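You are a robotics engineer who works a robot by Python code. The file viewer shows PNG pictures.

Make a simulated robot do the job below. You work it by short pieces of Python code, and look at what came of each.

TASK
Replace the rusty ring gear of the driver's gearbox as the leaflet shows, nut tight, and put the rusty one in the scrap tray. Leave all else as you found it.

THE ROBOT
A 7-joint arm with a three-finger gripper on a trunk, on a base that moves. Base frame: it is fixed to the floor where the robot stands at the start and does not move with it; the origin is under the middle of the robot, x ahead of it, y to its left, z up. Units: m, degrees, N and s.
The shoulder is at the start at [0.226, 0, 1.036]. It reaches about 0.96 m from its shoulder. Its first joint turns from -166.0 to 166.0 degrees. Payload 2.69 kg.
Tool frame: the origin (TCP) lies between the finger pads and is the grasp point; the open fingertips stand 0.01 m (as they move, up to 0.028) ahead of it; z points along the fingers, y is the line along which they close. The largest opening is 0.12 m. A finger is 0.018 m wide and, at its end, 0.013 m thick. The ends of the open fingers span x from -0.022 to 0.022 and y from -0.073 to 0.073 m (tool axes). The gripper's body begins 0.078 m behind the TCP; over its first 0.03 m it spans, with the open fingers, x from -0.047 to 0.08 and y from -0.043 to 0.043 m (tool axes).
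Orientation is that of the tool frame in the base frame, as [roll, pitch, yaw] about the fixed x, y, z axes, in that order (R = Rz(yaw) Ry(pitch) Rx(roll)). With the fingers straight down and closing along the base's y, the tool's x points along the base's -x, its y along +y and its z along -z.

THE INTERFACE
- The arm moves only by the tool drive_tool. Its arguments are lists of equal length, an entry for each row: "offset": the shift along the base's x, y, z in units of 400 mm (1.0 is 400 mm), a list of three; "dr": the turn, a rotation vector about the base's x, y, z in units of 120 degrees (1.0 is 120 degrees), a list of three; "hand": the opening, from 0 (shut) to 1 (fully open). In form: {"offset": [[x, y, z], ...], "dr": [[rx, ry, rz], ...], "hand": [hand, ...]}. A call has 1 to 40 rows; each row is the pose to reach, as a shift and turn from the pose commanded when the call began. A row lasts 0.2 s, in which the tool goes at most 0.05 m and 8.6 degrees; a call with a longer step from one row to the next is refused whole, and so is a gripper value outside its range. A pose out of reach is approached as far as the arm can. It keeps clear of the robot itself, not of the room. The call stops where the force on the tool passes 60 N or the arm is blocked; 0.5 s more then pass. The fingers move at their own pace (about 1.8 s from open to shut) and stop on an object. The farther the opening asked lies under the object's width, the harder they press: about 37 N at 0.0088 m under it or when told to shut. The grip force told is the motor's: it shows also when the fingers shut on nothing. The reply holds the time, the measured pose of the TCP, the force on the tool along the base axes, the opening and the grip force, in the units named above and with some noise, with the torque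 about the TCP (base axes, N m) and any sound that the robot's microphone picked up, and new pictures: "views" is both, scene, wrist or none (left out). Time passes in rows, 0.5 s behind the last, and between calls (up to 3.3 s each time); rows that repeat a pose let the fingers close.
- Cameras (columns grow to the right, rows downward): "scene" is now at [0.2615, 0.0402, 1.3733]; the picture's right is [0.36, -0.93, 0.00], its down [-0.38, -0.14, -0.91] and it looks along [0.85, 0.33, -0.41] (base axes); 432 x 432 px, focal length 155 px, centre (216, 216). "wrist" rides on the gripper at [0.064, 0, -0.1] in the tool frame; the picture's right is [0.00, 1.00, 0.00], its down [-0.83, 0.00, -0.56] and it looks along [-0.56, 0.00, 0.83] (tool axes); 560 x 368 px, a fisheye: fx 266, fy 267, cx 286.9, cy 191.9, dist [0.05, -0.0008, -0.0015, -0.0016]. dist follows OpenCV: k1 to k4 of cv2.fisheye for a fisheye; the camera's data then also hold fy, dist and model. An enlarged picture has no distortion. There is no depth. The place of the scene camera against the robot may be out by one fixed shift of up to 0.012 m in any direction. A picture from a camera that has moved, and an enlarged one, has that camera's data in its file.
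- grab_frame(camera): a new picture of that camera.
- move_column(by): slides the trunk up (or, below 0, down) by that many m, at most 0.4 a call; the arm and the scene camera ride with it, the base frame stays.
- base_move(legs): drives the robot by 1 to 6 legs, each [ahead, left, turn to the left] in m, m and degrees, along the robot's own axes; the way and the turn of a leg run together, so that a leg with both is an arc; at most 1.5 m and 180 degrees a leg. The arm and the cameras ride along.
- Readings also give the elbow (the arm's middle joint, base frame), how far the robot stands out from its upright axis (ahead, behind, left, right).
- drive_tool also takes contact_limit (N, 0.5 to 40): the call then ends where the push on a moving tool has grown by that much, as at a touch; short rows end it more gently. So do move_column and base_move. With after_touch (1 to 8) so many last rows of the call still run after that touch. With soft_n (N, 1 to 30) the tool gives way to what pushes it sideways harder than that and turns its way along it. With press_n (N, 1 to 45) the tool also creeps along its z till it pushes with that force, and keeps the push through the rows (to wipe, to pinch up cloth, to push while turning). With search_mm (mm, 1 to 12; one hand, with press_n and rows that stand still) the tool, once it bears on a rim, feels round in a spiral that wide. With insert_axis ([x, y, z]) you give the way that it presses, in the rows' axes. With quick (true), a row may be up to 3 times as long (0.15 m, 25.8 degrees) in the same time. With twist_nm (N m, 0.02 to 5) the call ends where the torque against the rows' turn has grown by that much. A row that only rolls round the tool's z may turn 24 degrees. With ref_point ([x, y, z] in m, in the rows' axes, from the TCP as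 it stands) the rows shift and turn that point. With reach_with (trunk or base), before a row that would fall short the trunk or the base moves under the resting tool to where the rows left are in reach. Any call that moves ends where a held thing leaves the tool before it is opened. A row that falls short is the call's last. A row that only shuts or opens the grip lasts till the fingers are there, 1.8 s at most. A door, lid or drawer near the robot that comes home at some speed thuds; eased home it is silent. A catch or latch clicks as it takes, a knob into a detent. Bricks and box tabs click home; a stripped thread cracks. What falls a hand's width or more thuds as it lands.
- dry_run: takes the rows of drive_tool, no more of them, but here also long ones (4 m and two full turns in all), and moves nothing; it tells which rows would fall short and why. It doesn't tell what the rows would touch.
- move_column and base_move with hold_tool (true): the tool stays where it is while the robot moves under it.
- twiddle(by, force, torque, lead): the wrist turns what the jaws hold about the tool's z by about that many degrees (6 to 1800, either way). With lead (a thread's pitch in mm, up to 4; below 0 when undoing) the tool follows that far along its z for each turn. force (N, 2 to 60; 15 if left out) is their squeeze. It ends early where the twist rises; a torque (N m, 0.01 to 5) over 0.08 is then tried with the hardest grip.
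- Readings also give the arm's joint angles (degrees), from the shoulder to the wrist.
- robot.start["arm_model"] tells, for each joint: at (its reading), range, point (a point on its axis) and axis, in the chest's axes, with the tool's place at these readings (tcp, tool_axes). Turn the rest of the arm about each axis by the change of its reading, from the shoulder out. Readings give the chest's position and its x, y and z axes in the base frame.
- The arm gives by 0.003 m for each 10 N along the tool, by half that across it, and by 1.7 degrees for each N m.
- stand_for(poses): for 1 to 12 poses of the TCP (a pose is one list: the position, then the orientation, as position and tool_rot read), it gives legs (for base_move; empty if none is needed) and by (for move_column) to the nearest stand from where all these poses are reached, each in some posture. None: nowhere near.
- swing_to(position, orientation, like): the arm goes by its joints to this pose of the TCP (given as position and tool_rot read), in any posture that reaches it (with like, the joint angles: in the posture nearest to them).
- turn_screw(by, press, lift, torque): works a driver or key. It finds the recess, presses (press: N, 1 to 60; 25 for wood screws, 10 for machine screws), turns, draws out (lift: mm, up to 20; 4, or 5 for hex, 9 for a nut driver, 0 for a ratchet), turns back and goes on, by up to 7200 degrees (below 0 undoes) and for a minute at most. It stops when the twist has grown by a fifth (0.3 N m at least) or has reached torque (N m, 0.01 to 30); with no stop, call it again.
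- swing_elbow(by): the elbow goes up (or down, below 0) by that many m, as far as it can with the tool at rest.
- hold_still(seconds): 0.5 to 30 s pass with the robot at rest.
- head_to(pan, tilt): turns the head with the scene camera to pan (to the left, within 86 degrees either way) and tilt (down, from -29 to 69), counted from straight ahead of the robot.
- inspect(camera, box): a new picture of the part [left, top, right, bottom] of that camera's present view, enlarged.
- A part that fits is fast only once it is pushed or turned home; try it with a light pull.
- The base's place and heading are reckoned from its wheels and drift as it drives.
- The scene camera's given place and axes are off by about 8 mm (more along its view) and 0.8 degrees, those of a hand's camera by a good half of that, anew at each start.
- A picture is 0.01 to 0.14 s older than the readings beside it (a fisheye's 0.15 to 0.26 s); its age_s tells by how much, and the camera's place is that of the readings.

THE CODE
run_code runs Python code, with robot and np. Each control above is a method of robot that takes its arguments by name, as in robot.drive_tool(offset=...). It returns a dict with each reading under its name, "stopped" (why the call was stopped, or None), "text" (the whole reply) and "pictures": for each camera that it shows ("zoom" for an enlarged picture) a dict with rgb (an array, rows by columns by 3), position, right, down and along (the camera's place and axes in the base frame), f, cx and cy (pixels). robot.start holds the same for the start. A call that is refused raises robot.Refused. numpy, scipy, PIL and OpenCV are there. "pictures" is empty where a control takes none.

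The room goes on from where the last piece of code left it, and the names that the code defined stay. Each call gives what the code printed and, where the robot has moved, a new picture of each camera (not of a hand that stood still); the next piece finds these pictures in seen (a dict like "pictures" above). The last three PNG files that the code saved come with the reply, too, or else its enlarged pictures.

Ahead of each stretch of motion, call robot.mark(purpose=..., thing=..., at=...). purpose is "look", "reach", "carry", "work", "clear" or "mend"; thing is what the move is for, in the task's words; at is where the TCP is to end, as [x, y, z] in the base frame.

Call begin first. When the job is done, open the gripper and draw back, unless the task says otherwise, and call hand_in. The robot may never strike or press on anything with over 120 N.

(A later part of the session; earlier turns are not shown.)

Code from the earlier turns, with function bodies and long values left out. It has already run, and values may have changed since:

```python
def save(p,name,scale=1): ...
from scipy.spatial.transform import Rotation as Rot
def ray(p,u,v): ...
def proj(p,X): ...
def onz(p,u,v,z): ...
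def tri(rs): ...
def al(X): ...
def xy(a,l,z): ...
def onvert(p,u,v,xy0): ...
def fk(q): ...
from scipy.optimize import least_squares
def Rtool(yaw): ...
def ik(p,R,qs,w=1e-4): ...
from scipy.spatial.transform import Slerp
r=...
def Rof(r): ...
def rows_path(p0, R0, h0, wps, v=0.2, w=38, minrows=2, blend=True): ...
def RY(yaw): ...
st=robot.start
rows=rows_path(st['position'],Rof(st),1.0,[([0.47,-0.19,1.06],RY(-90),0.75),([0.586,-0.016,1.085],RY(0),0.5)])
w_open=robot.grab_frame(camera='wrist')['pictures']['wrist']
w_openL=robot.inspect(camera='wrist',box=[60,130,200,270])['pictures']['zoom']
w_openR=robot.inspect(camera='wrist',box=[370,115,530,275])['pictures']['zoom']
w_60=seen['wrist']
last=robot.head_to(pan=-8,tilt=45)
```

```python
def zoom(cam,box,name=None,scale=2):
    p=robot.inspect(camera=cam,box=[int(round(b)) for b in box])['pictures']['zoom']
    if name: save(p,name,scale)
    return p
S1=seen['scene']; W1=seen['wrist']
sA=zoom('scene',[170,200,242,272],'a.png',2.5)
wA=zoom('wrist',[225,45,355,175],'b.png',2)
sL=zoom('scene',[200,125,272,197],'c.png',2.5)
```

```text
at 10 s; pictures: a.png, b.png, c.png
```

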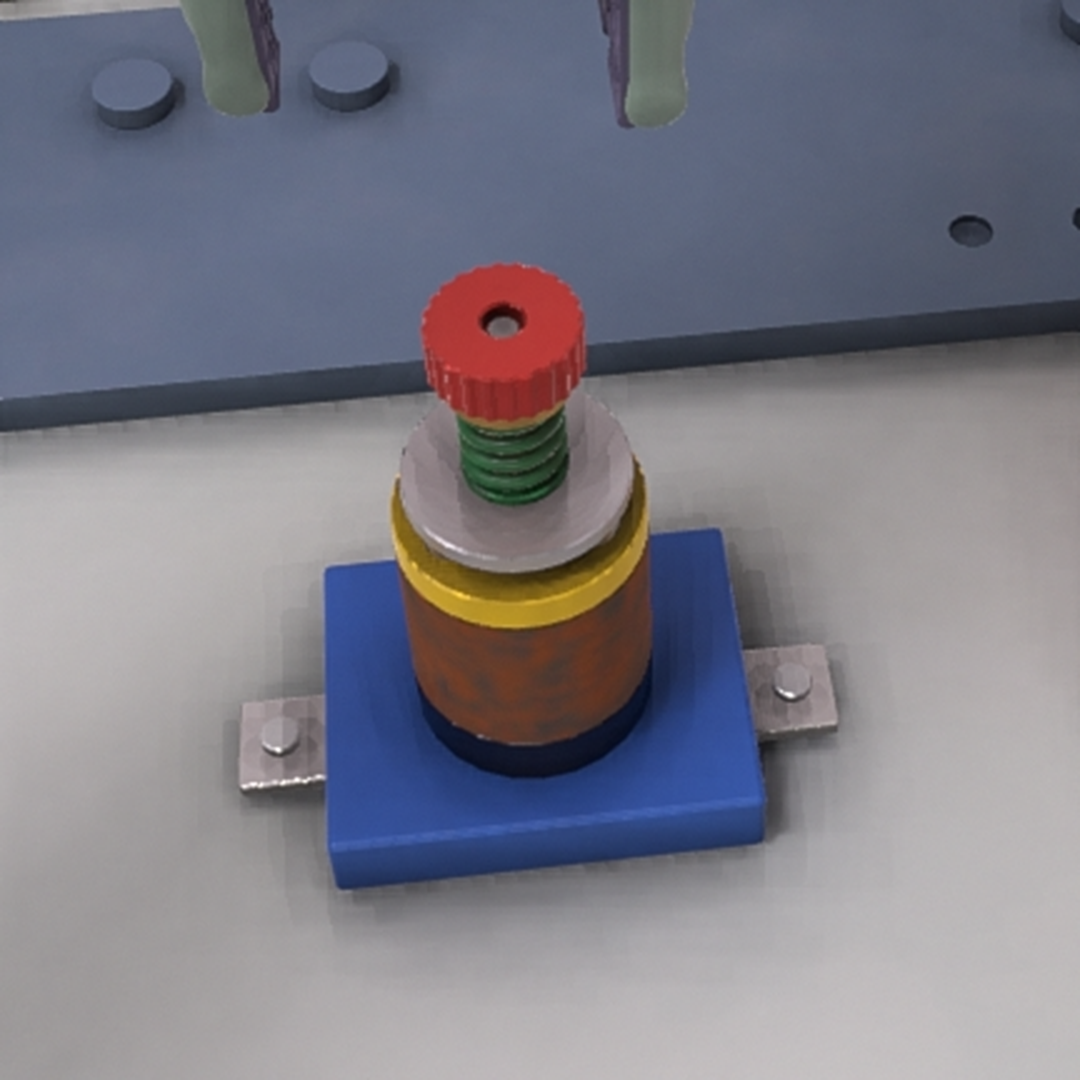

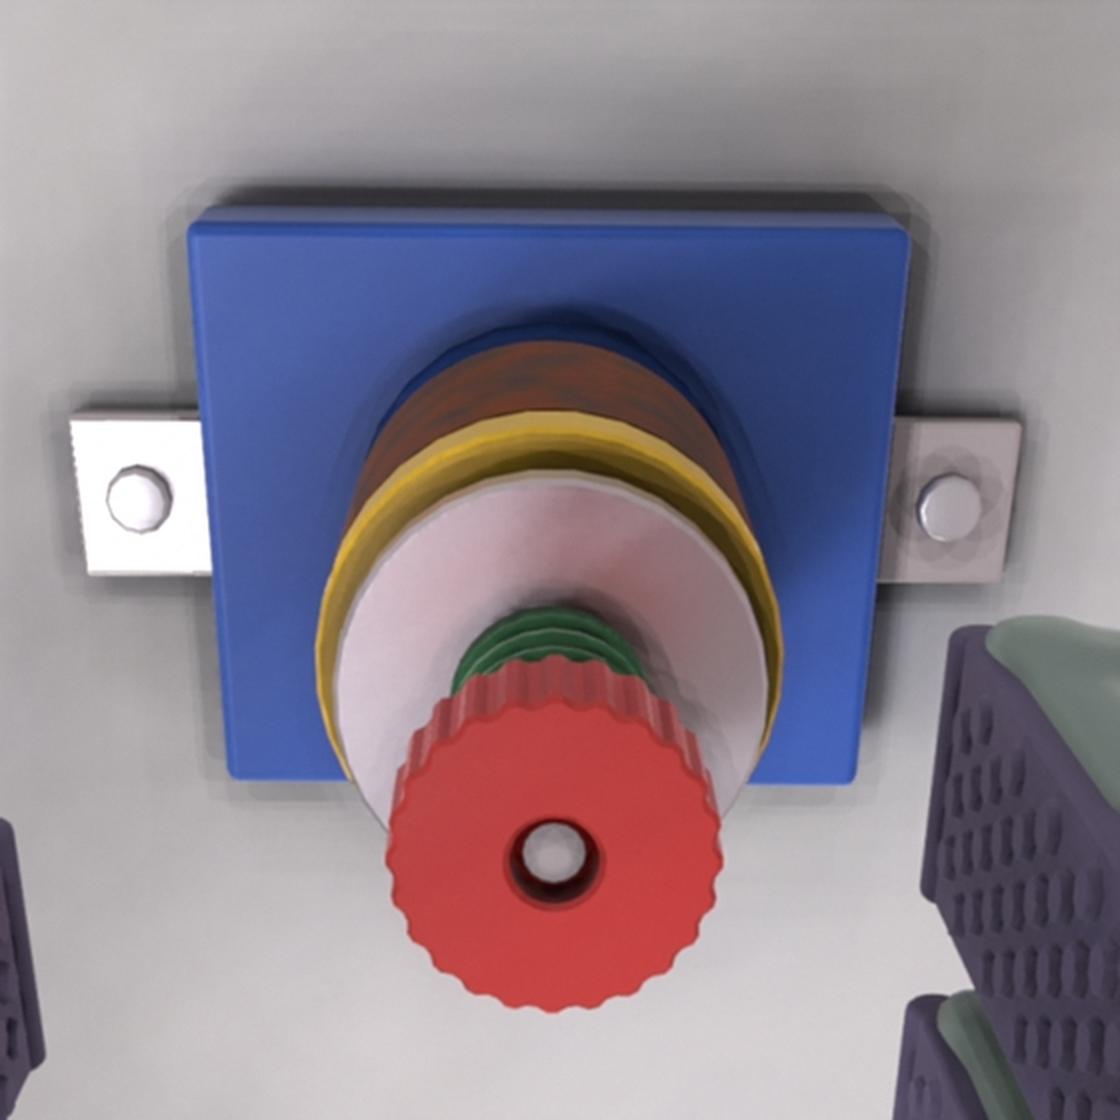

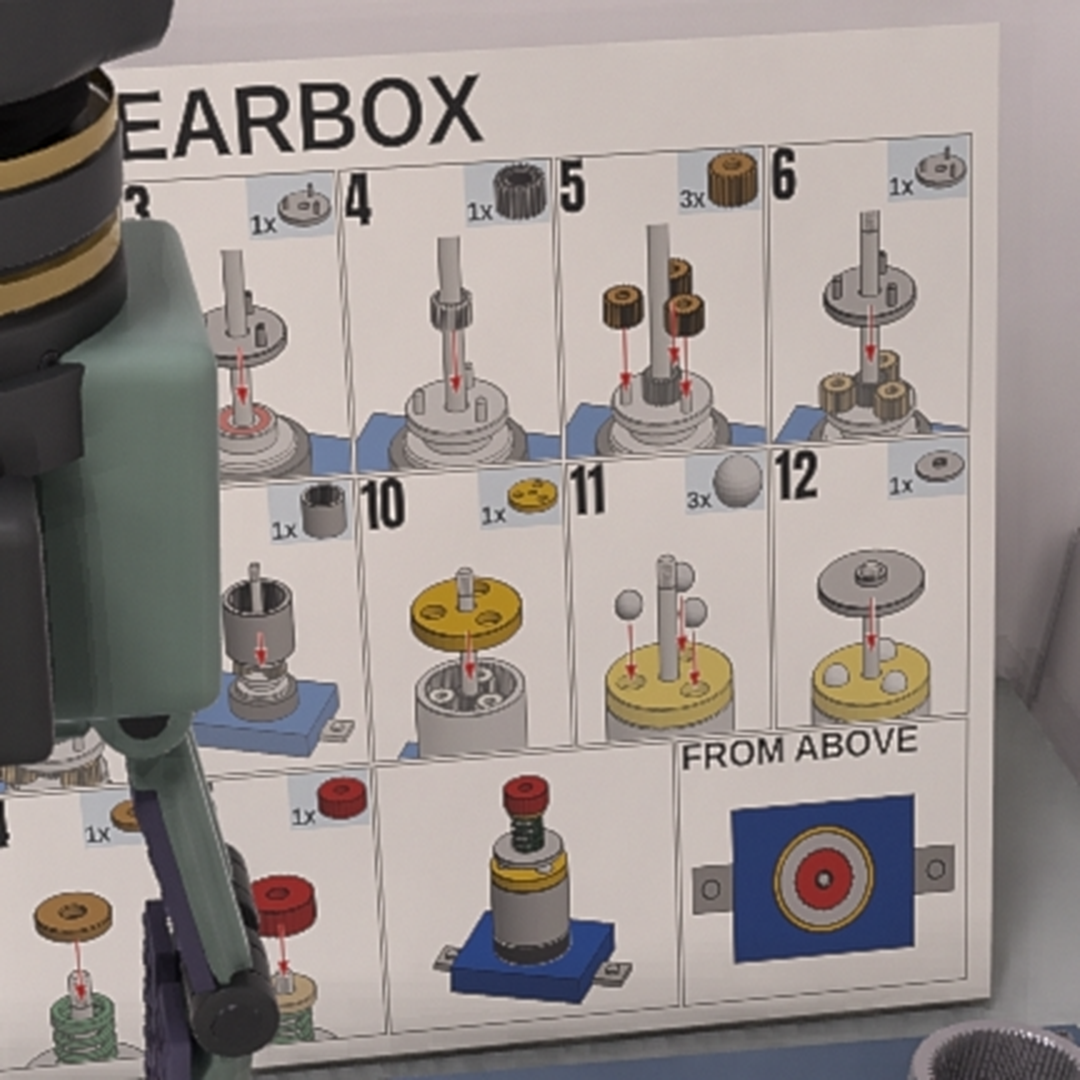

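```python
R1=dict(last)
fL=zoom('wrist',[150,125,250,225],'a.png',2)
fR=zoom('wrist',[290,105,430,245],'b.png',2)
fS=zoom('scene',[162,150,234,222],'c.png',2.5)
def camtool(p,r):
    R=Rof(r).as_matrix()
    return R.T@(p['position']-np.array(r['position'])), R.T@np.c_[p['right'],p['down'],p['along']]
print(camtool(fL,last)); print(camtool(w_open,robot.start))
```

```text
(array([ 0.0631, -0.0008, -0.1001]), array([[ 0.0054, -0.8313, -0.5559],
       [ 1.    ,  0.0036,  0.0042],
       [-0.0016, -0.5558,  0.8312]]))
(array([ 0.0646, -0.0003, -0.1001]), array([[ 0.0016, -0.8321, -0.5547],
       [ 1.    ,  0.001 ,  0.0013],
       [-0.0005, -0.5546,  0.8321]]))
at 10 s; pictures: a.png, b.png, c.png
```

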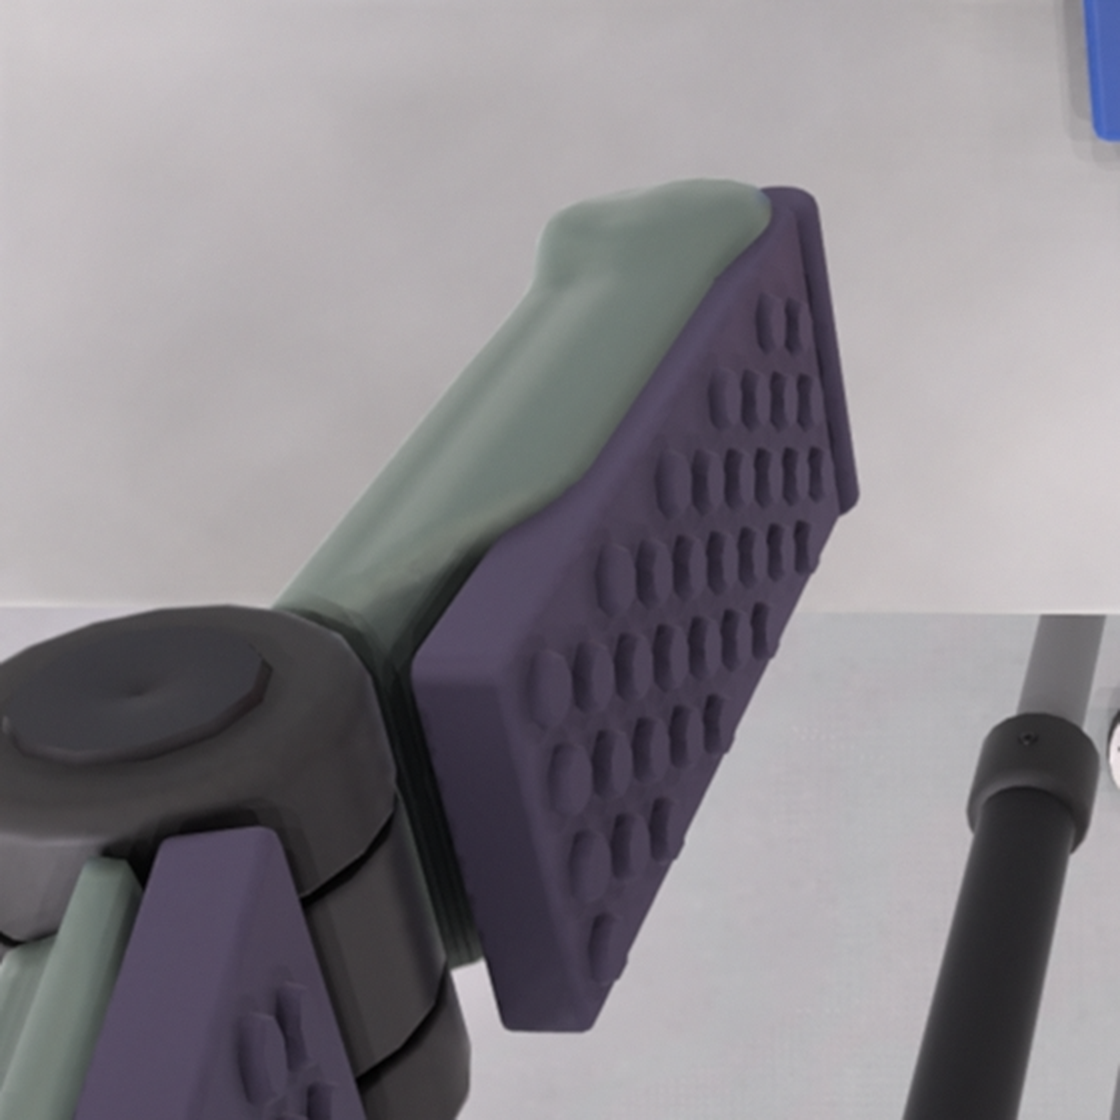

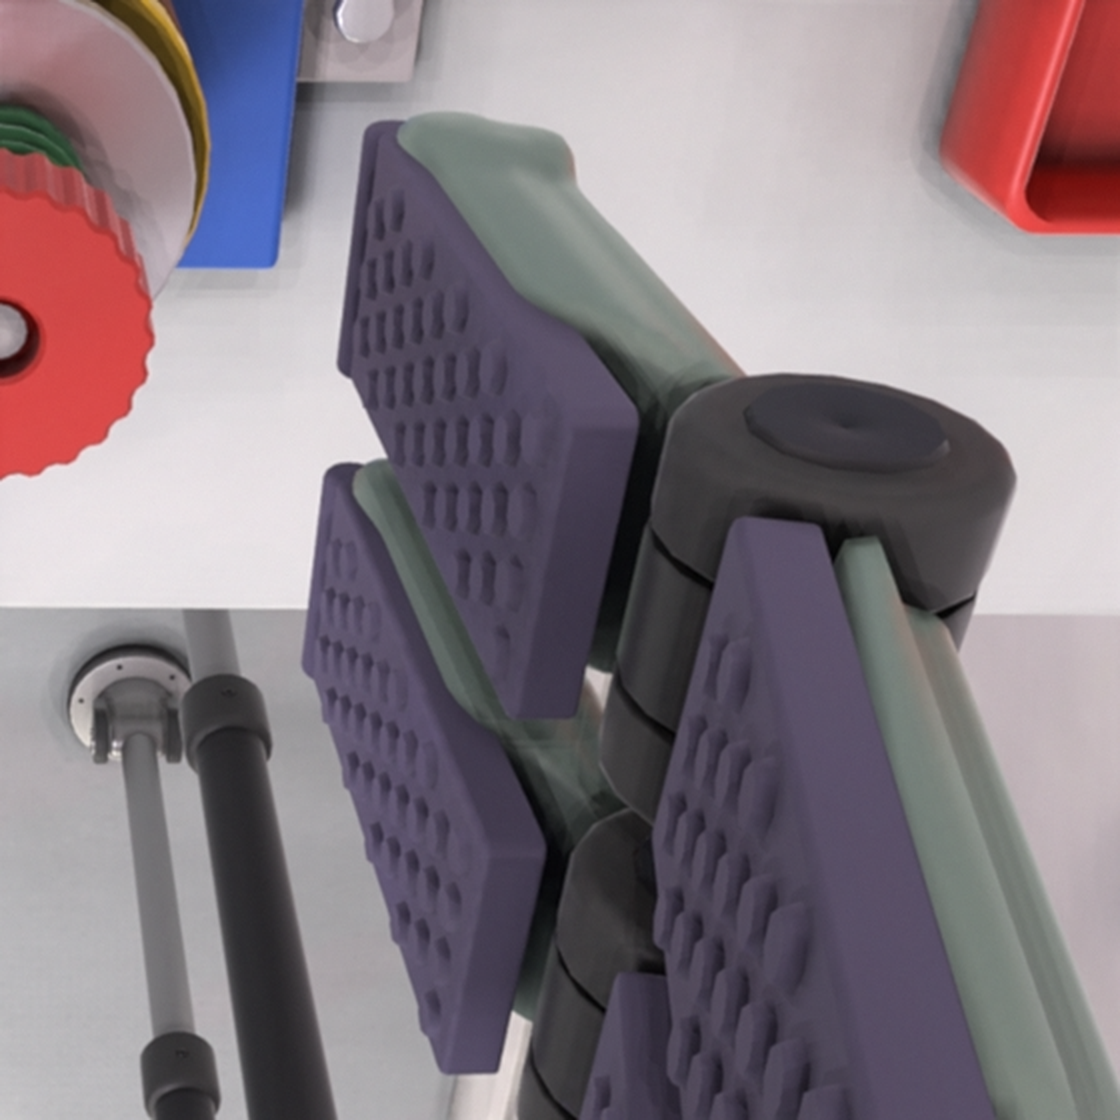

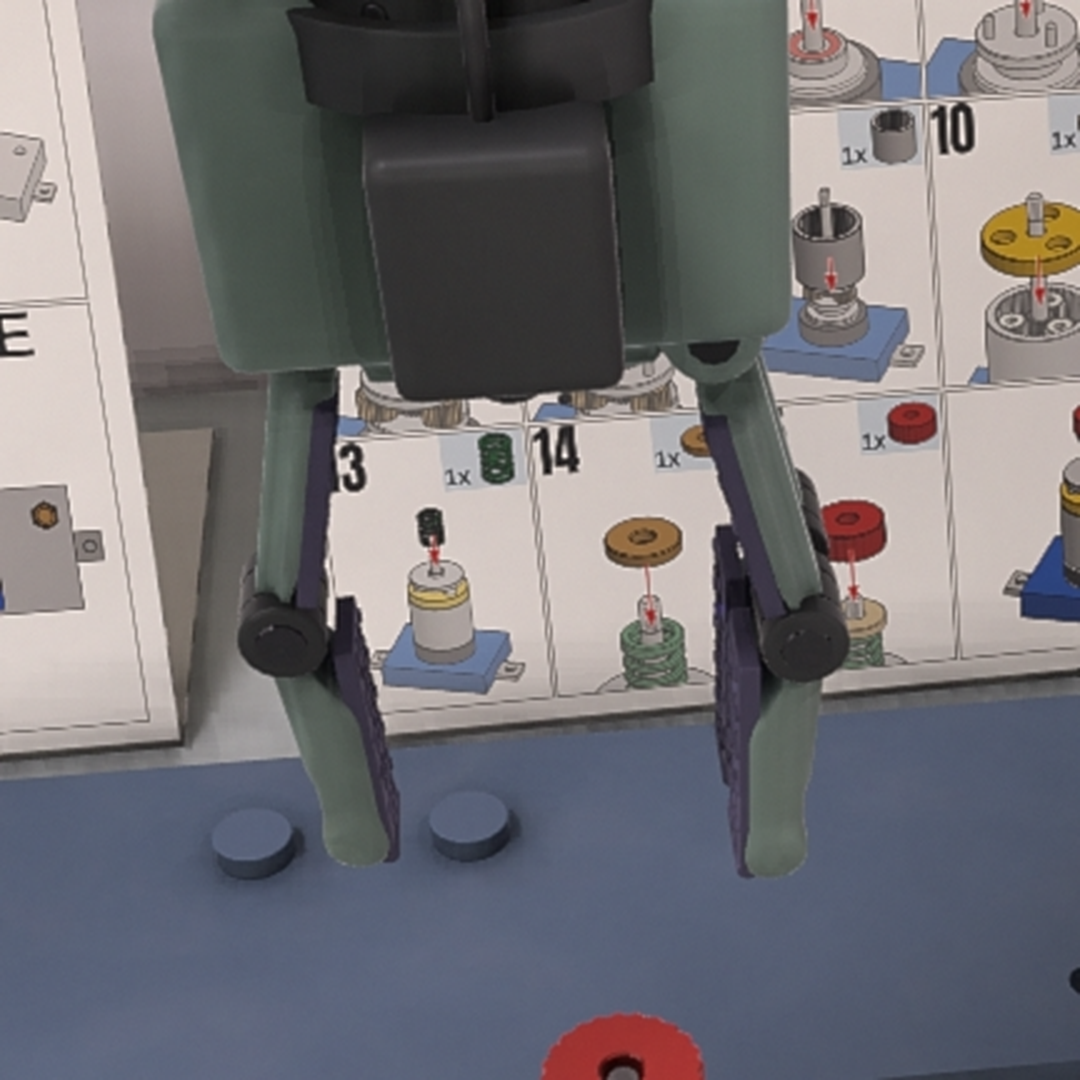

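```python
ang=np.radians(33.9)
RC0=np.array([[0,1,0],[-np.cos(ang),0,-np.sin(ang)],[-np.sin(ang),0,np.cos(ang)]]).T  # columns right,down,along in tool
PC0=np.array([0.064,0,-0.1])
def pin(p,Xc): 
    Xc=np.atleast_2d(Xc); return np.c_[p['cx']+p['f']*Xc[:,0]/Xc[:,2],p['cy']+p['f']*Xc[:,1]/Xc[:,2]]
for p in (fL,fR,w_openL,w_openR,wA): print(p['f'],p['cx'],p['cy'],p['along'],p['position'])
obs=[(w_openL,1.5,0,-1,0,1,(634,206)),(w_openL,1.5,0,-1,0,-1,(674,339)),
     (w_openR,1.5,0,1,1,1,(151,174)),(w_openR,1.5,0,1,1,-1,(117,297)),(w_openR,1.5,0,1,-1,1,(102,349)),(w_openR,1.5,0,1,-1,-1,(75,450)),
     (fL,2,1,-1,0,1,(816,197)),(fL,2,1,-1,0,-1,(859,500)),
     (fR,2,1,1,1,1,(365,128)),(fR,2,1,1,1,-1,(338,368)),(fR,2,1,1,-1,1,(326,470)),(fR,2,1,1,-1,-1,(302,668))]
ws=[0.1197,0.0606]
def res(x):
    Rc=Rot.from_rotvec(x[3:6]).as_matrix()@RC0; pc=PC0+x[:3]; hw,xo,z1,dy=x[6:10]; out=[]
    for p,s,k,sy,sx,se,uv in obs:
        X=np.array([sx*xo+se*hw,sy*(ws[k]/2+dy),[0.009,z1][k]])
        out+=list((pin(p,Rc.T@(X-pc))[0]-np.array(uv)/s)/p['f']/0.001)
    return np.r_[out,x[:3]/0.003,x[3:6]/np.radians(0.35),dy/0.0005]
s=least_squares(res,[0,0,0,0,0,0,.008,.013,.024,0],x_scale=0.001)
print(s.x[:3]*1000,np.degrees(s.x[3:6]),s.x[6:]*1000); print(res(s.x).round(1))
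print(np.sqrt(np.diag(np.linalg.inv(s.jac.T@s.jac)))*1000)
```

```text
1307.1 742.6 372.4 [-0.5404 -0.1366 -0.8302] [1.0129 0.2358 1.1855]
940.7 -11.2 349.3 [-0.5404 -0.1366 -0.8302] [1.0129 0.2358 1.1855]
713.8 800.4 250.0 [ 0.5561  0.0023 -0.8311] [ 0.2725 -0.2958  1.1271]
594.4 -191.1 269.6 [ 0.5561  0.0023 -0.8311] [ 0.2725 -0.2958  1.1271]
1014.5 266.1 624.1 [-0.5404 -0.1366 -0.8302] [1.0129 0.2358 1.1855]
[-4.2117  4.2946 -2.1209] [ 0.1489  0.3918 -0.152 ] [ 8.7934 12.9423 25.7481  0.0909]
[-1.1  0.1  0.6 -0.   0.5 -0.5 -0.4  0.9  0.1  0.9 -0.8 -1.5  0.1  0.4
  0.5 -0.   0.4 -0.5 -0.2  0.2 -0.1  0.4  0.5 -0.4 -1.4  1.4 -0.7  0.4
  1.1 -0.4  0.2]
[0.4739 0.609  0.4818 3.661  4.4579 1.8664 0.0485 0.0641 0.2657 0.1514]
at 10 s; pictures: none, as the robot has not moved
```

```python
CX=s.x.copy()
RCt=Rot.from_rotvec(CX[3:6]).as_matrix()@RC0; PCt=PC0+CX[:3]
def toolpose(p):
    Rw=np.c_[p['right'],p['down'],p['along']]; Rt=Rot.from_matrix(Rw@RC0.T).as_matrix()
    return np.array(p['position'])-Rt@PC0,Rt
def fixw(p):
    t,Rt=toolpose(p); q=dict(p); M=Rt@RCt
    q.update(position=t+Rt@PCt,right=M[:,0],down=M[:,1],along=M[:,2]); return q
t1,Rt1=toolpose(wA); print(t1,Rot.from_matrix(Rt1).as_euler('xyz',degrees=True))
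t0,Rt0=toolpose(w_open); print(t0,Rot.from_matrix(Rt0).as_euler('xyz',degrees=True))
t0,Rt0=toolpose(w_60); print(t0,Rot.from_matrix(Rt0).as_euler('xyz',degrees=True))
def fixs(p,x):
    q=dict(p); M=Rot.from_rotvec(x[3:6]).as_matrix()@np.c_[p['right'],p['down'],p['along']]
    q.update(position=np.array(p['position'])+x[:3],right=M[:,0],down=M[:,1],along=M[:,2]); return q
pairs=[((189,228),(325,570)),((909,232),(720,531)),((855,783),(765,800)),((230,778),(330,845)),((554,860),(503,321)),((139,497),(280,735)),((950,508),(792,682))]
fing=[((-0.0088,-0.0303,0.0257),(394,855)),((-0.0217,0.0303,0.0257),(741,871))]
wAf=fixw(wA)
def res2(x):
    sa=fixs(sA,x); fs=fixs(fS,x); out=[]; P=x[6:].reshape(-1,3)
    for (a,b),X in zip(pairs,P):
        out+=list((proj(wAf,X)[0]-np.array(a)/2)/1.5)+list((proj(sa,X)[0]-np.array(b)/2.5)/0.8)
    for X,uv in fing: out+=list((proj(fs,t1+Rt1@np.array(X))[0]-np.array(uv)/2.5)/1.5)
    out+=list((P[:4,2]-P[:4,2].mean())/0.0007)+list((P[:4,:2].mean(0)-P[4,:2])/0.0008)
    return np.r_[out,x[:3]/0.008,x[3:6]/np.radians(0.6)]
P0=[tri([ray(wAf,*(np.array(a)/2)),ray(sA,*(np.array(b)/2.5))])[0] for a,b in pairs]; print(np.array(P0))
s2=least_squares(res2,np.r_[np.zeros(6),np.ravel(P0)],x_scale=0.001)
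SX=s2.x[:6]; print(SX[:3]*1000,np.degrees(SX[3:])); P=s2.x[6:].reshape(-1,3); print(P); print(res2(s2.x).round(1))
print(np.linalg.norm(P[0]-P[1]),np.linalg.norm(P[1]-P[2]), np.degrees(np.arctan2(*(P[1]-P[2])[1::-1])))
```

```text
[0.9509 0.2201 1.0855] [179.812   -0.0266  13.9087]
[ 0.3363 -0.2955  1.027 ] [ 179.9707   -0.1129 -179.8092]
[ 0.5856 -0.015   1.0856] [-179.9676   -0.0256    0.1   ]
[[0.9623 0.2672 0.8747]
 [0.9857 0.171  0.8737]
 [0.9089 0.1531 0.8766]
 [0.8863 0.2487 0.8777]
 [0.9344 0.2101 1.0003]
 [0.9218 0.2703 0.8636]
 [0.9501 0.1499 0.8633]]
[ 0.8329 -5.3553  3.2851] [ 0.4346 -0.3169  0.3523]
[[0.9634 0.2665 0.8828]
 [0.9864 0.1719 0.8824]
 [0.9111 0.1538 0.8827]
 [0.8887 0.2484 0.8833]
 [0.9367 0.21   1.0055]
 [0.9236 0.2697 0.8707]
 [0.9517 0.1508 0.8705]]
[ 0.1  0.1 -0.2  0.  -0.   0.4 -0.  -0.6 -0.3  0.1  0.3 -0.1  0.5 -0.4
 -0.4  0.5  0.1 -0.2 -0.2 -0.2  0.1 -0.  -0.1 -0.  -0.1 -0.   0.1 -0.
  1.4  0.2 -0.6  0.1 -0.  -0.6 -0.1  0.7  0.8  0.2  0.1 -0.7  0.4  0.7
 -0.5  0.6]
0.09740347829150559 0.07750238482158316 13.53582613898828
at 10 s; pictures: none, as the robot has not moved
```

```python
G=np.array([0.937,0.2101,0]); sAf=fixs(sA,SX)
dc=sAf['position']-G; dc[2]=0; dc/=np.linalg.norm(dc)
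for n,(u1,v1,u2,v2) in dict(nut=(422,335,586,322),spring=(461,455,569,447),plate=(400,482,634,470),yellow=(391,512,649,497),ring=(411,640,652,622)).items():
    print(n,np.linalg.norm(onvert(sAf,u1/2.5,v1/2.5,G)-onvert(sAf,u2/2.5,v2/2.5,G)))
for n,r_,(u,v) in [('nut top',.016,(506,380)),('nut bot',.016,(508,418)),('washer bot',.012,(510,429)),('spring bot',.011,(515,503)),('plate top',.0245,(520,564)),('plate bot',.0245,(521,573)),('yel top',.0275,(524,601)),('yel bot',.0275,(526,629)),('ring bot',.027,(534,744)),('black bot',.027,(536,778))]:
    print(n,onvert(sAf,u/2.5,v/2.5,G+dc*r_))
sM=zoom('scene',[222,180,294,252],'a.png',2.5)
sN=zoom('scene',[150,185,222,257],'b.png',2.5)
wM=zoom('wrist',[400,0,550,150],'c.png',2)
```

```text
nut 0.03234974447894399
spring 0.02254644834354282
plate 0.04918834673462754
yellow 0.05489115409525344
ring 0.054601902632814406
nut top [0.9214 0.2067 1.0055]
nut bot [0.9213 0.207  0.9945]
washer bot [0.9252 0.2078 0.9866]
spring bot [0.9261 0.2084 0.9621]
plate top [0.9129 0.2053 0.9591]
plate bot [0.913  0.2053 0.9561]
yel top [0.9101 0.2045 0.9506]
yel bot [0.91   0.2046 0.941 ]
ring bot [0.9104 0.2054 0.8977]
black bot [0.9103 0.2056 0.8841]
at 10 s; pictures: a.png, b.png, c.png
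```

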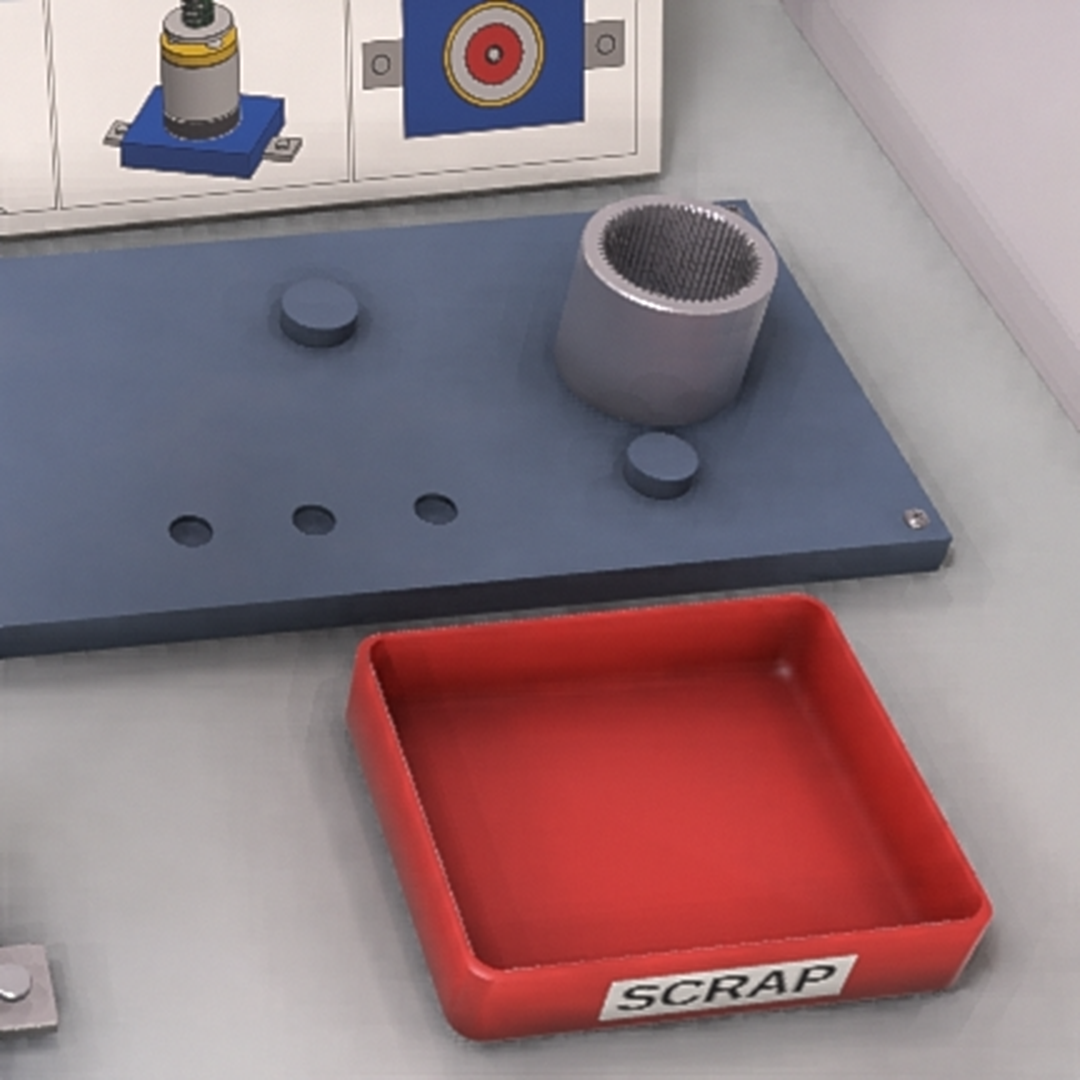

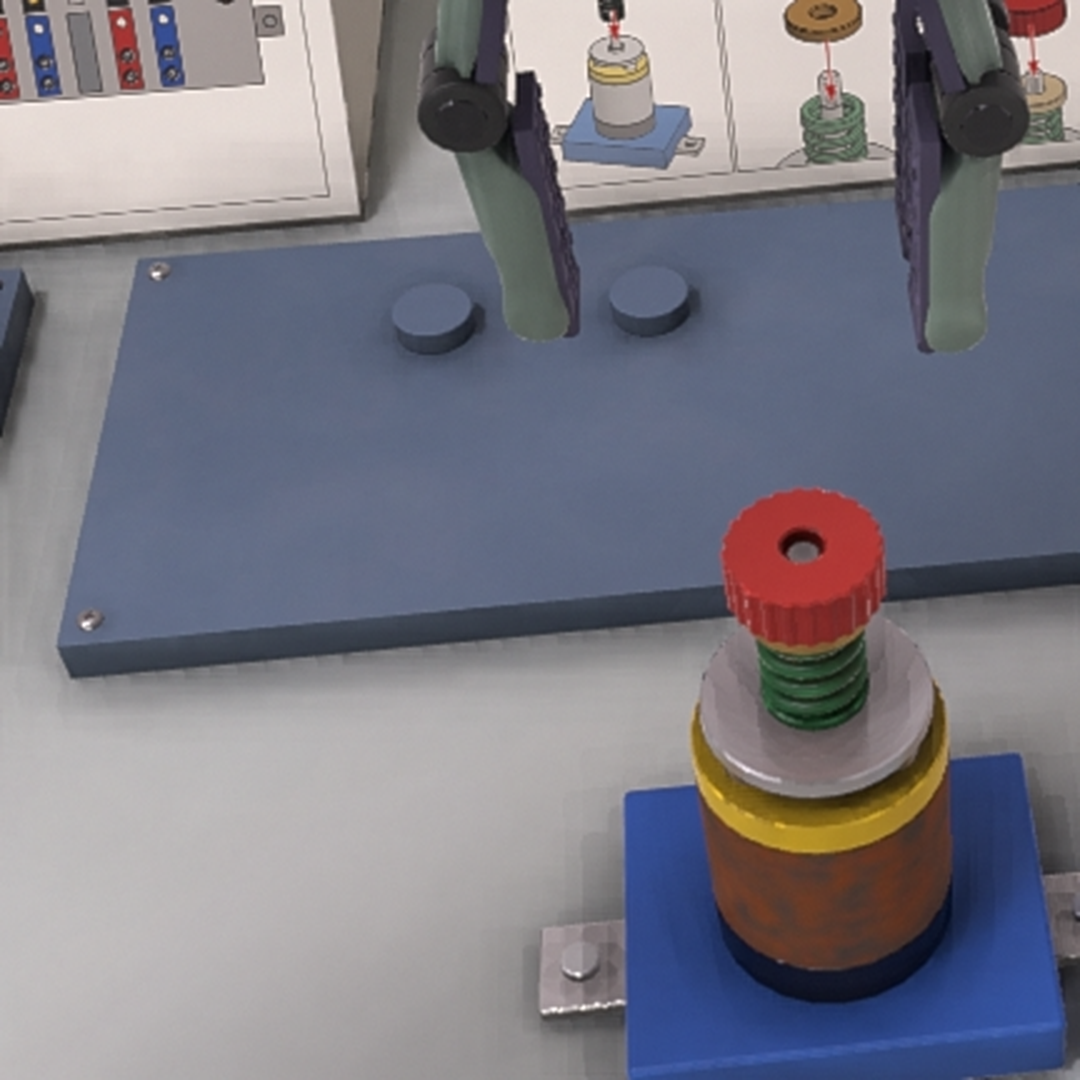

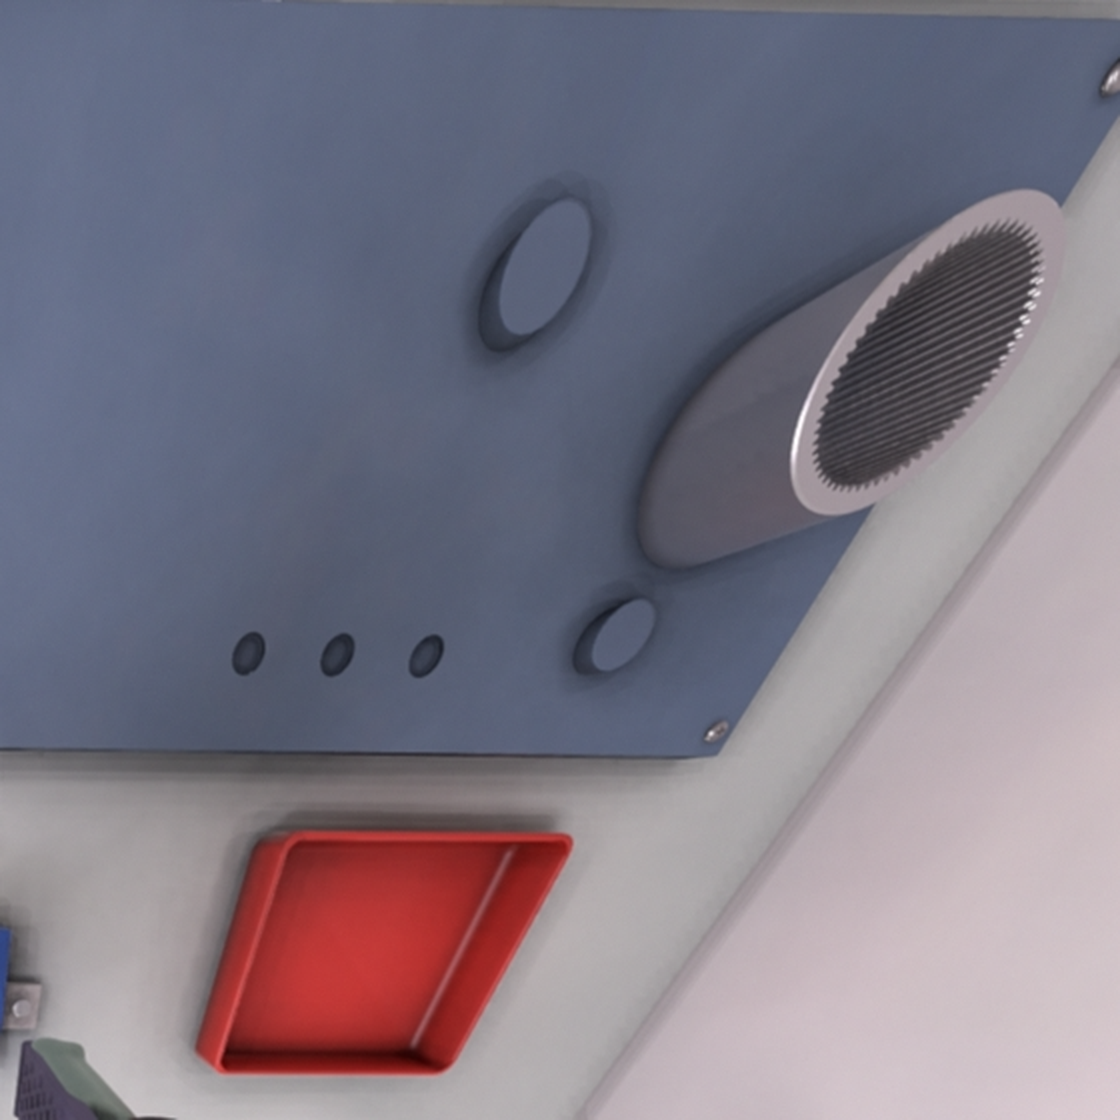

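```python
wMf=fixw(wM)
pairs2={'ped3':((545,266),(320,305)),'ped4':((623,635),(662,458)),'h1':((248,654),(191,530)),'h2':((337,654),(314,519)),'h3':((426,655),(436,508)),'screw':((716,731),(917,518)),'ringtop':((928,353),(680,251)),'trayBR':((571,836),(818,598)),'trayFL':((216,1072),(478,978))}
def res3(x):
    sm=fixs(sM,x[:6]); out=list(res2(x[:27])); P=x[27:].reshape(-1,3)
    for (n,(a,b)),X in zip(pairs2.items(),P):
        k=4 if n.startswith('tray') or n=='ringtop' else 1
        out+=list((proj(wMf,X)[0]-np.array(a)/2)/2.5/k)+list((proj(sm,X)[0]-np.array(b)/2.5)/1/k)
    return np.array(out)
P0=[tri([ray(wMf,*(np.array(a)/2)),ray(fixs(sM,SX),*(np.array(b)/2.5))]) for a,b in pairs2.values()]
for n,p in zip(pairs2,P0): print(n,p[0],al(p[0]),np.round(p[1],4))
s3=least_squares(res3,np.r_[s2.x,np.ravel([p[0] for p in P0])],x_scale=0.001)
print(s3.x[:3]*1000,np.degrees(s3.x[3:6])); print(s3.x[6:27].reshape(-1,3))
for n,p in zip(pairs2,s3.x[27:].reshape(-1,3)): print(n,p,al(p))
print(res3(s3.x).round(1))
SX=s3.x[:6]; sNf=fixs(sN,SX); sMf=fixs(sM,SX)
zp=s3.x[29]
for n,c,l_,r_,p in [('ped1',(433,312),(392,315),(474,309),sNf),('ped2',(649,294),(609,297),(689,291),sNf),('ped3',(320,305),(281,307),(359,304),sMf),('ped4',(662,458),(625,459),(699,458),sMf)]:
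    X=onz(p,*(np.array(c)/2.5),zp); print(n,X,al(X),np.linalg.norm(onz(p,*(np.array(l_)/2.5),zp)-onz(p,*(np.array(r_)/2.5),zp)))
```

```text
ped3 [1.1978 0.0771 0.8868] [ 1.1808 -0.215   0.8868] [0.0008 0.0008]
ped4 [ 1.1398 -0.0199  0.8857] [ 1.1011 -0.295   0.8857] [0.0004 0.0004]
h1 [1.1023 0.1134 0.8795] [ 1.0969 -0.1566  0.8795] [0.0007 0.0007]
h2 [1.1111 0.0788 0.8787] [ 1.0972 -0.1923  0.8787] [0.0007 0.0007]
h3 [1.1196 0.0442 0.8783] [ 1.097  -0.2279  0.8783] [0.0007 0.0007]
screw [ 1.1296 -0.0907  0.8784] [ 1.0741 -0.3613  0.8784] [0.0007 0.0007]
ringtop [ 1.1924 -0.0235  0.9196] [ 1.1513 -0.3112  0.9196] [0.0008 0.0008]
trayBR [ 1.0823 -0.0527  0.8902] [ 1.0374 -0.3129  0.8902] [0.0009 0.0009]
trayFL [0.9493 0.0439 0.8924] [ 0.9318 -0.187   0.8924] [0.0004 0.0004]
[ 2.7732 -5.7337  3.8225] [ 0.4259 -0.0934  0.4504]
[[0.9633 0.2666 0.8822]
 [0.9864 0.1719 0.8819]
 [0.911  0.1537 0.8824]
 [0.8886 0.2484 0.8829]
 [0.9367 0.21   1.0054]
 [0.9235 0.2698 0.8701]
 [0.9516 0.1508 0.8701]]
ped3 [1.1976 0.0772 0.8862] [ 1.1807 -0.2148  0.8862]
ped4 [ 1.1397 -0.0195  0.8851] [ 1.1011 -0.2946  0.8851]
h1 [1.1022 0.1133 0.8788] [ 1.0969 -0.1567  0.8788]
h2 [1.1109 0.0788 0.8783] [ 1.097  -0.1923  0.8783]
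h3 [1.1193 0.0443 0.8781] [ 1.0968 -0.2278  0.8781]
screw [ 1.1291 -0.0901  0.8787] [ 1.0737 -0.3605  0.8787]
ringtop [ 1.1917 -0.0229  0.9196] [ 1.1508 -0.3105  0.9196]
trayBR [ 1.0817 -0.0522  0.8908] [ 1.037  -0.3124  0.8908]
trayFL [0.9492 0.0444 0.8921] [ 0.9318 -0.1866  0.8921]
[ 0.1  0.2 -0.1 -0.2 -0.3  0.5  0.3 -0.7 -0.4 -0.   0.4  0.   0.6 -0.5
 -0.5  0.6  0.1 -0.2 -0.2 -0.1  0.2 -0.  -0.2 -0.  -0.3 -0.   0.3 -0.1
  1.2  0.2 -0.6  0.2 -0.2 -0.7  0.1  0.7  0.8  0.2  0.3 -0.7  0.5  0.7
 -0.2  0.8  0.2  0.  -0.1  0.1 -0.2 -0.   0.1 -0.1  0.3  0.  -0.1  0.1
  0.3  0.  -0.1  0.1  0.3  0.  -0.1  0.1  0.2  0.1 -0.1  0.1  0.   0.
 -0.   0.   0.1  0.  -0.   0.  -0.1 -0.   0.  -0. ]
ped1 [1.1288 0.3622 0.8862] [1.1829 0.0784 0.8862] 0.024062265063746553
ped2 [1.1437 0.3002 0.8862] [1.1823 0.0146 0.8862] 0.02380088725631841
ped3 [1.1978 0.0771 0.8862] [ 1.1809 -0.215   0.8862] 0.024108617961463213
ped4 [ 1.1385 -0.0191  0.8862] [ 1.1001 -0.294   0.8862] 0.02114607936595608
at 10 s; pictures: none, as the robot has not moved
```

```python
LOG=[]
def cur():
    p=robot.grab_frame(camera='wrist')['pictures']['wrist']; t,Rt=toolpose(p); return t,Rot.from_matrix(Rt)
HAND=0.5
def brief(r):
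    t,R=cur(); LOG.append((r,t,R))
    print('t',r['clock'],'stop',r['stopped'],'| read',r['position'],r['tool_rot'],'| cam',t,R.as_euler('xyz',degrees=True).round(2),'\n   F',r['ft_force'],'M',r['moment'],'w',r['width'],'ff',r['finger_force'],'elbow',r['elbow'],'q',r['joint angles'])
    for k in r:
        if k not in ('stopped','text','clock','position','tool_rot','ft_force','moment','width','finger_force','joint angles','elbow','trunk travel left (down, up)','robot x, y, heading','stands out','chest position','chest axes','head pan, tilt','pictures'): print('   ',k,':',r[k])
def go(wps,v=0.15,w=38,start=None,tail=0,**kw):
    global last,HAND
    t,R=start if start else cur()
    rows=rows_path(t,R,HAND,wps,v=v,w=w)
    for _ in range(tail):
        for k in rows: rows[k].append(rows[k][-1])
    last=robot.drive_tool(**rows,**kw); HAND=wps[-1][2]; brief(last); return last
YAW=13.9; RD=RY(YAW)
G=np.array([0.9369,0.2101,0])
def at(z,c=None): 
    c=G if c is None else c
    return np.array([c[0],c[1],z])
robot.mark(purpose='reach',thing='nut',at=at(1.0235).tolist())
go([(at(1.055),RD,0.45),(at(1.0235),RD,0.42)],v=0.1)
wB=zoom('wrist',[215,85,365,235],'a.png',2)
sB=zoom('scene',[170,190,242,262],'b.png',2.5)
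```

```text
t 11.3 stop None | read [0.9374, 0.2099, 1.0241] [179.9, 0.0, 13.5] | cam [0.9356 0.2083 1.0239] [179.92  -0.03  13.93] 
   F [0.5, 0.1, -0.6] M [0.0, 0.02, -0.01] w 0.0511 ff 0.0 elbow [0.6846, 0.4604, 1.1946] q [-66.4, 113.8, 64.0, 122.0, 55.9, 97.1, -63.0]
    joints allow a turn about the tool's z of : [240.0, -30.0]
at 11 s; pictures: scene, wrist, a.png, b.png
```

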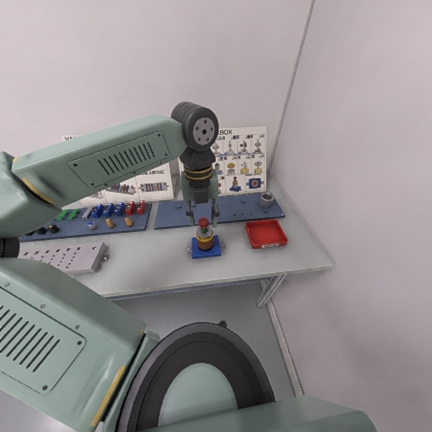

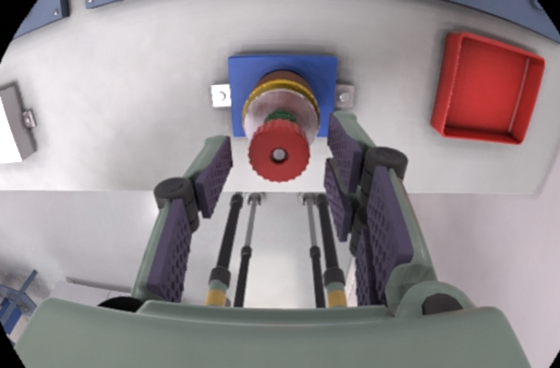

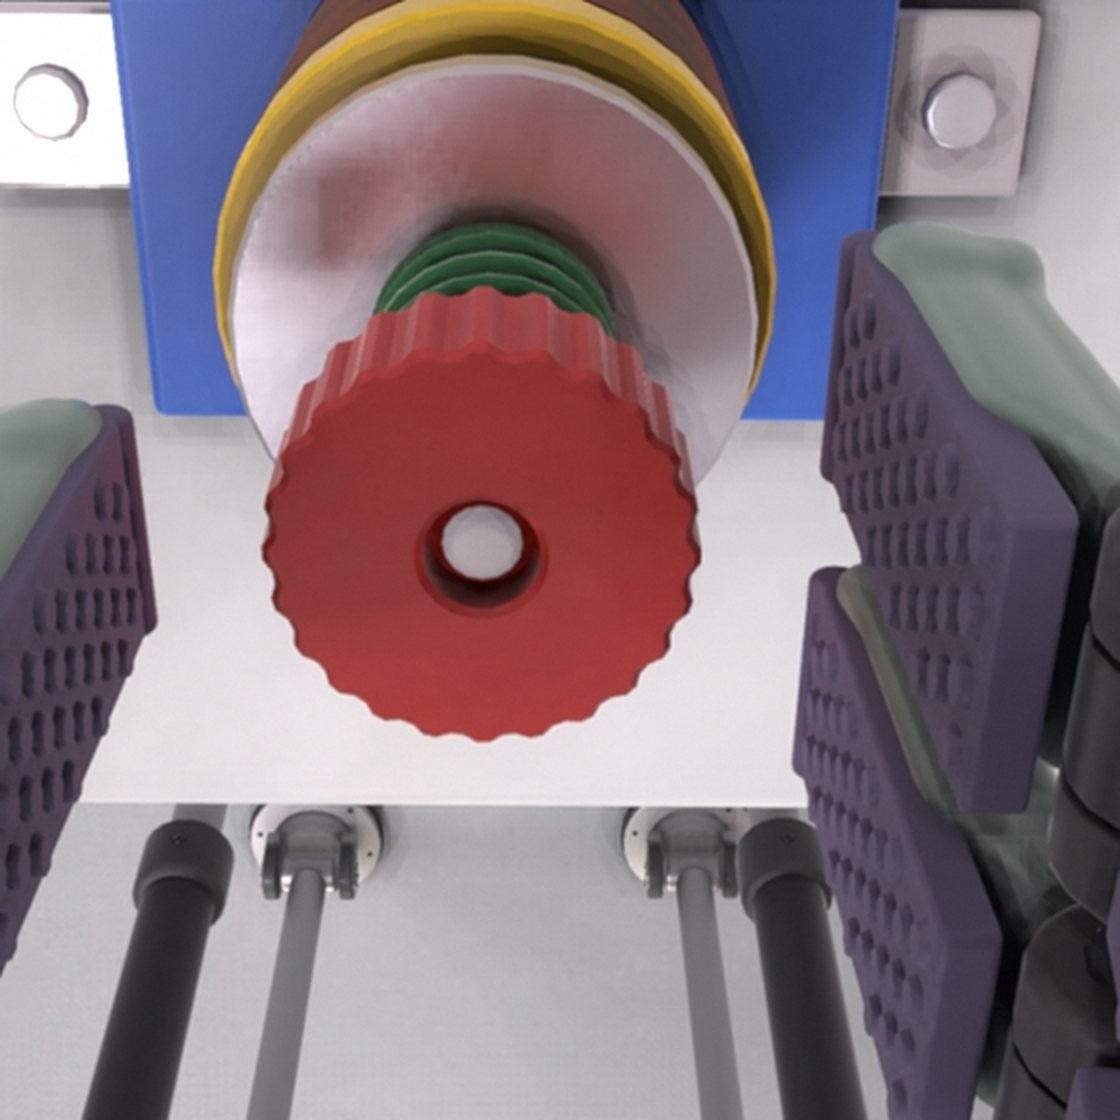

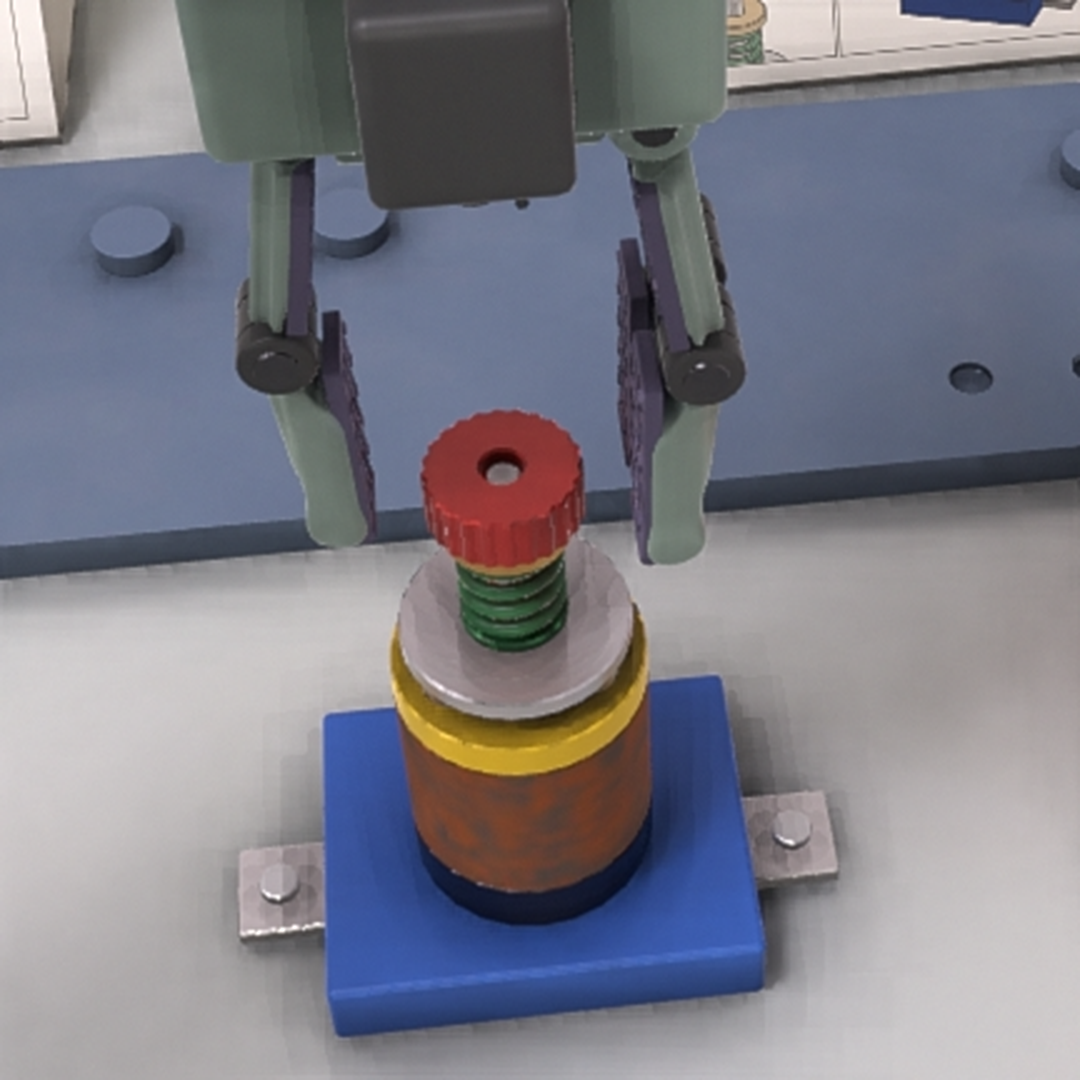

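```python
def intool(p):
    q=dict(p); q.update(position=PCt,right=RCt[:,0],down=RCt[:,1],along=RCt[:,2]); return q
def withpose(p,t,R):
    M=R.as_matrix()@RCt; q=dict(p); q.update(position=np.array(t)+R.apply(PCt),right=M[:,0],down=M[:,1],along=M[:,2]); return q
R2=dict(last)
feat=[((554,860),(482,557)),((139,497),(50,102)),((950,508),(961,110)),((230,778),(158,414)),((554,853),(482,542))]
for nm,(pa,pb) in dict(cam=(fixw(wA),fixw(wB)),read=(withpose(wA,R1['position'],Rof(R1)),withpose(wB,R2['position'],Rof(R2))),cmd=(withpose(wA,R1['position'],RD),withpose(wB,np.array(R1['position'])+[-0.014,-0.010,-0.062],RD))).items():
    print(nm)
    for a,b in feat:
        X,e=tri([ray(pa,*(np.array(a)/2)),ray(pb,*(np.array(b)/2))]); print('  ',X,np.round(e[0]*2000,2))
    d=[np.linalg.norm(onz(p,u1/2,v/2,1.0055)-onz(p,u2/2,v/2,1.0055)) for p,(u1,u2,v) in [(pa,(386,723,858)),(pb,(262,702,553))]]; print('  dia',d)
wt=intool(wB)
for z in [0.017,0.018,0.019,0.020]:
    print(z,onz(wt,482/2,557/2,z),np.linalg.norm(onz(wt,262/2,553/2,z)-onz(wt,702/2,553/2,z)))
```

```text
cam
   [0.9317 0.208  0.994 ] 1.57
   [0.9129 0.2744 0.8329] 0.87
   [0.9556 0.1564 0.8938] 0.81
   [0.874  0.2503 0.8484] 1.21
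   [0.9299 0.2076 0.9875] 1.28
  dia [np.float64(0.032176955798532365), np.float64(0.03155187616752529)]
read
   [0.9296 0.2081 0.987 ] 0.27
   [0.9195 0.2724 0.8523] 1.02
   [0.9562 0.157  0.8935] 1.04
   [0.8779 0.251  0.8552] 0.98
   [0.928  0.2078 0.9809] 0.58
  dia [np.float64(0.0321861287918018), np.float64(0.03161372494065599)]
cmd
   [0.9287 0.208  0.984 ] 0.41
   [0.9186 0.2731 0.8495] 0.84
   [0.9555 0.1556 0.886 ] 1.16
   [0.8769 0.2512 0.8527] 0.82
   [0.9271 0.2077 0.9779] 0.72
  dia [np.float64(0.032178678109925404), np.float64(0.03145829422840085)]
0.017 [0.0019 0.0004 0.017 ] 0.0311964055336319
0.018 [0.0014 0.0003 0.018 ] 0.0314582942284009
0.019 [0.0009 0.0003 0.019 ] 0.031720182923169894
0.02 [0.0004 0.0003 0.02  ] 0.031982071617938895
at 11 s; pictures: none, as the robot has not moved
```

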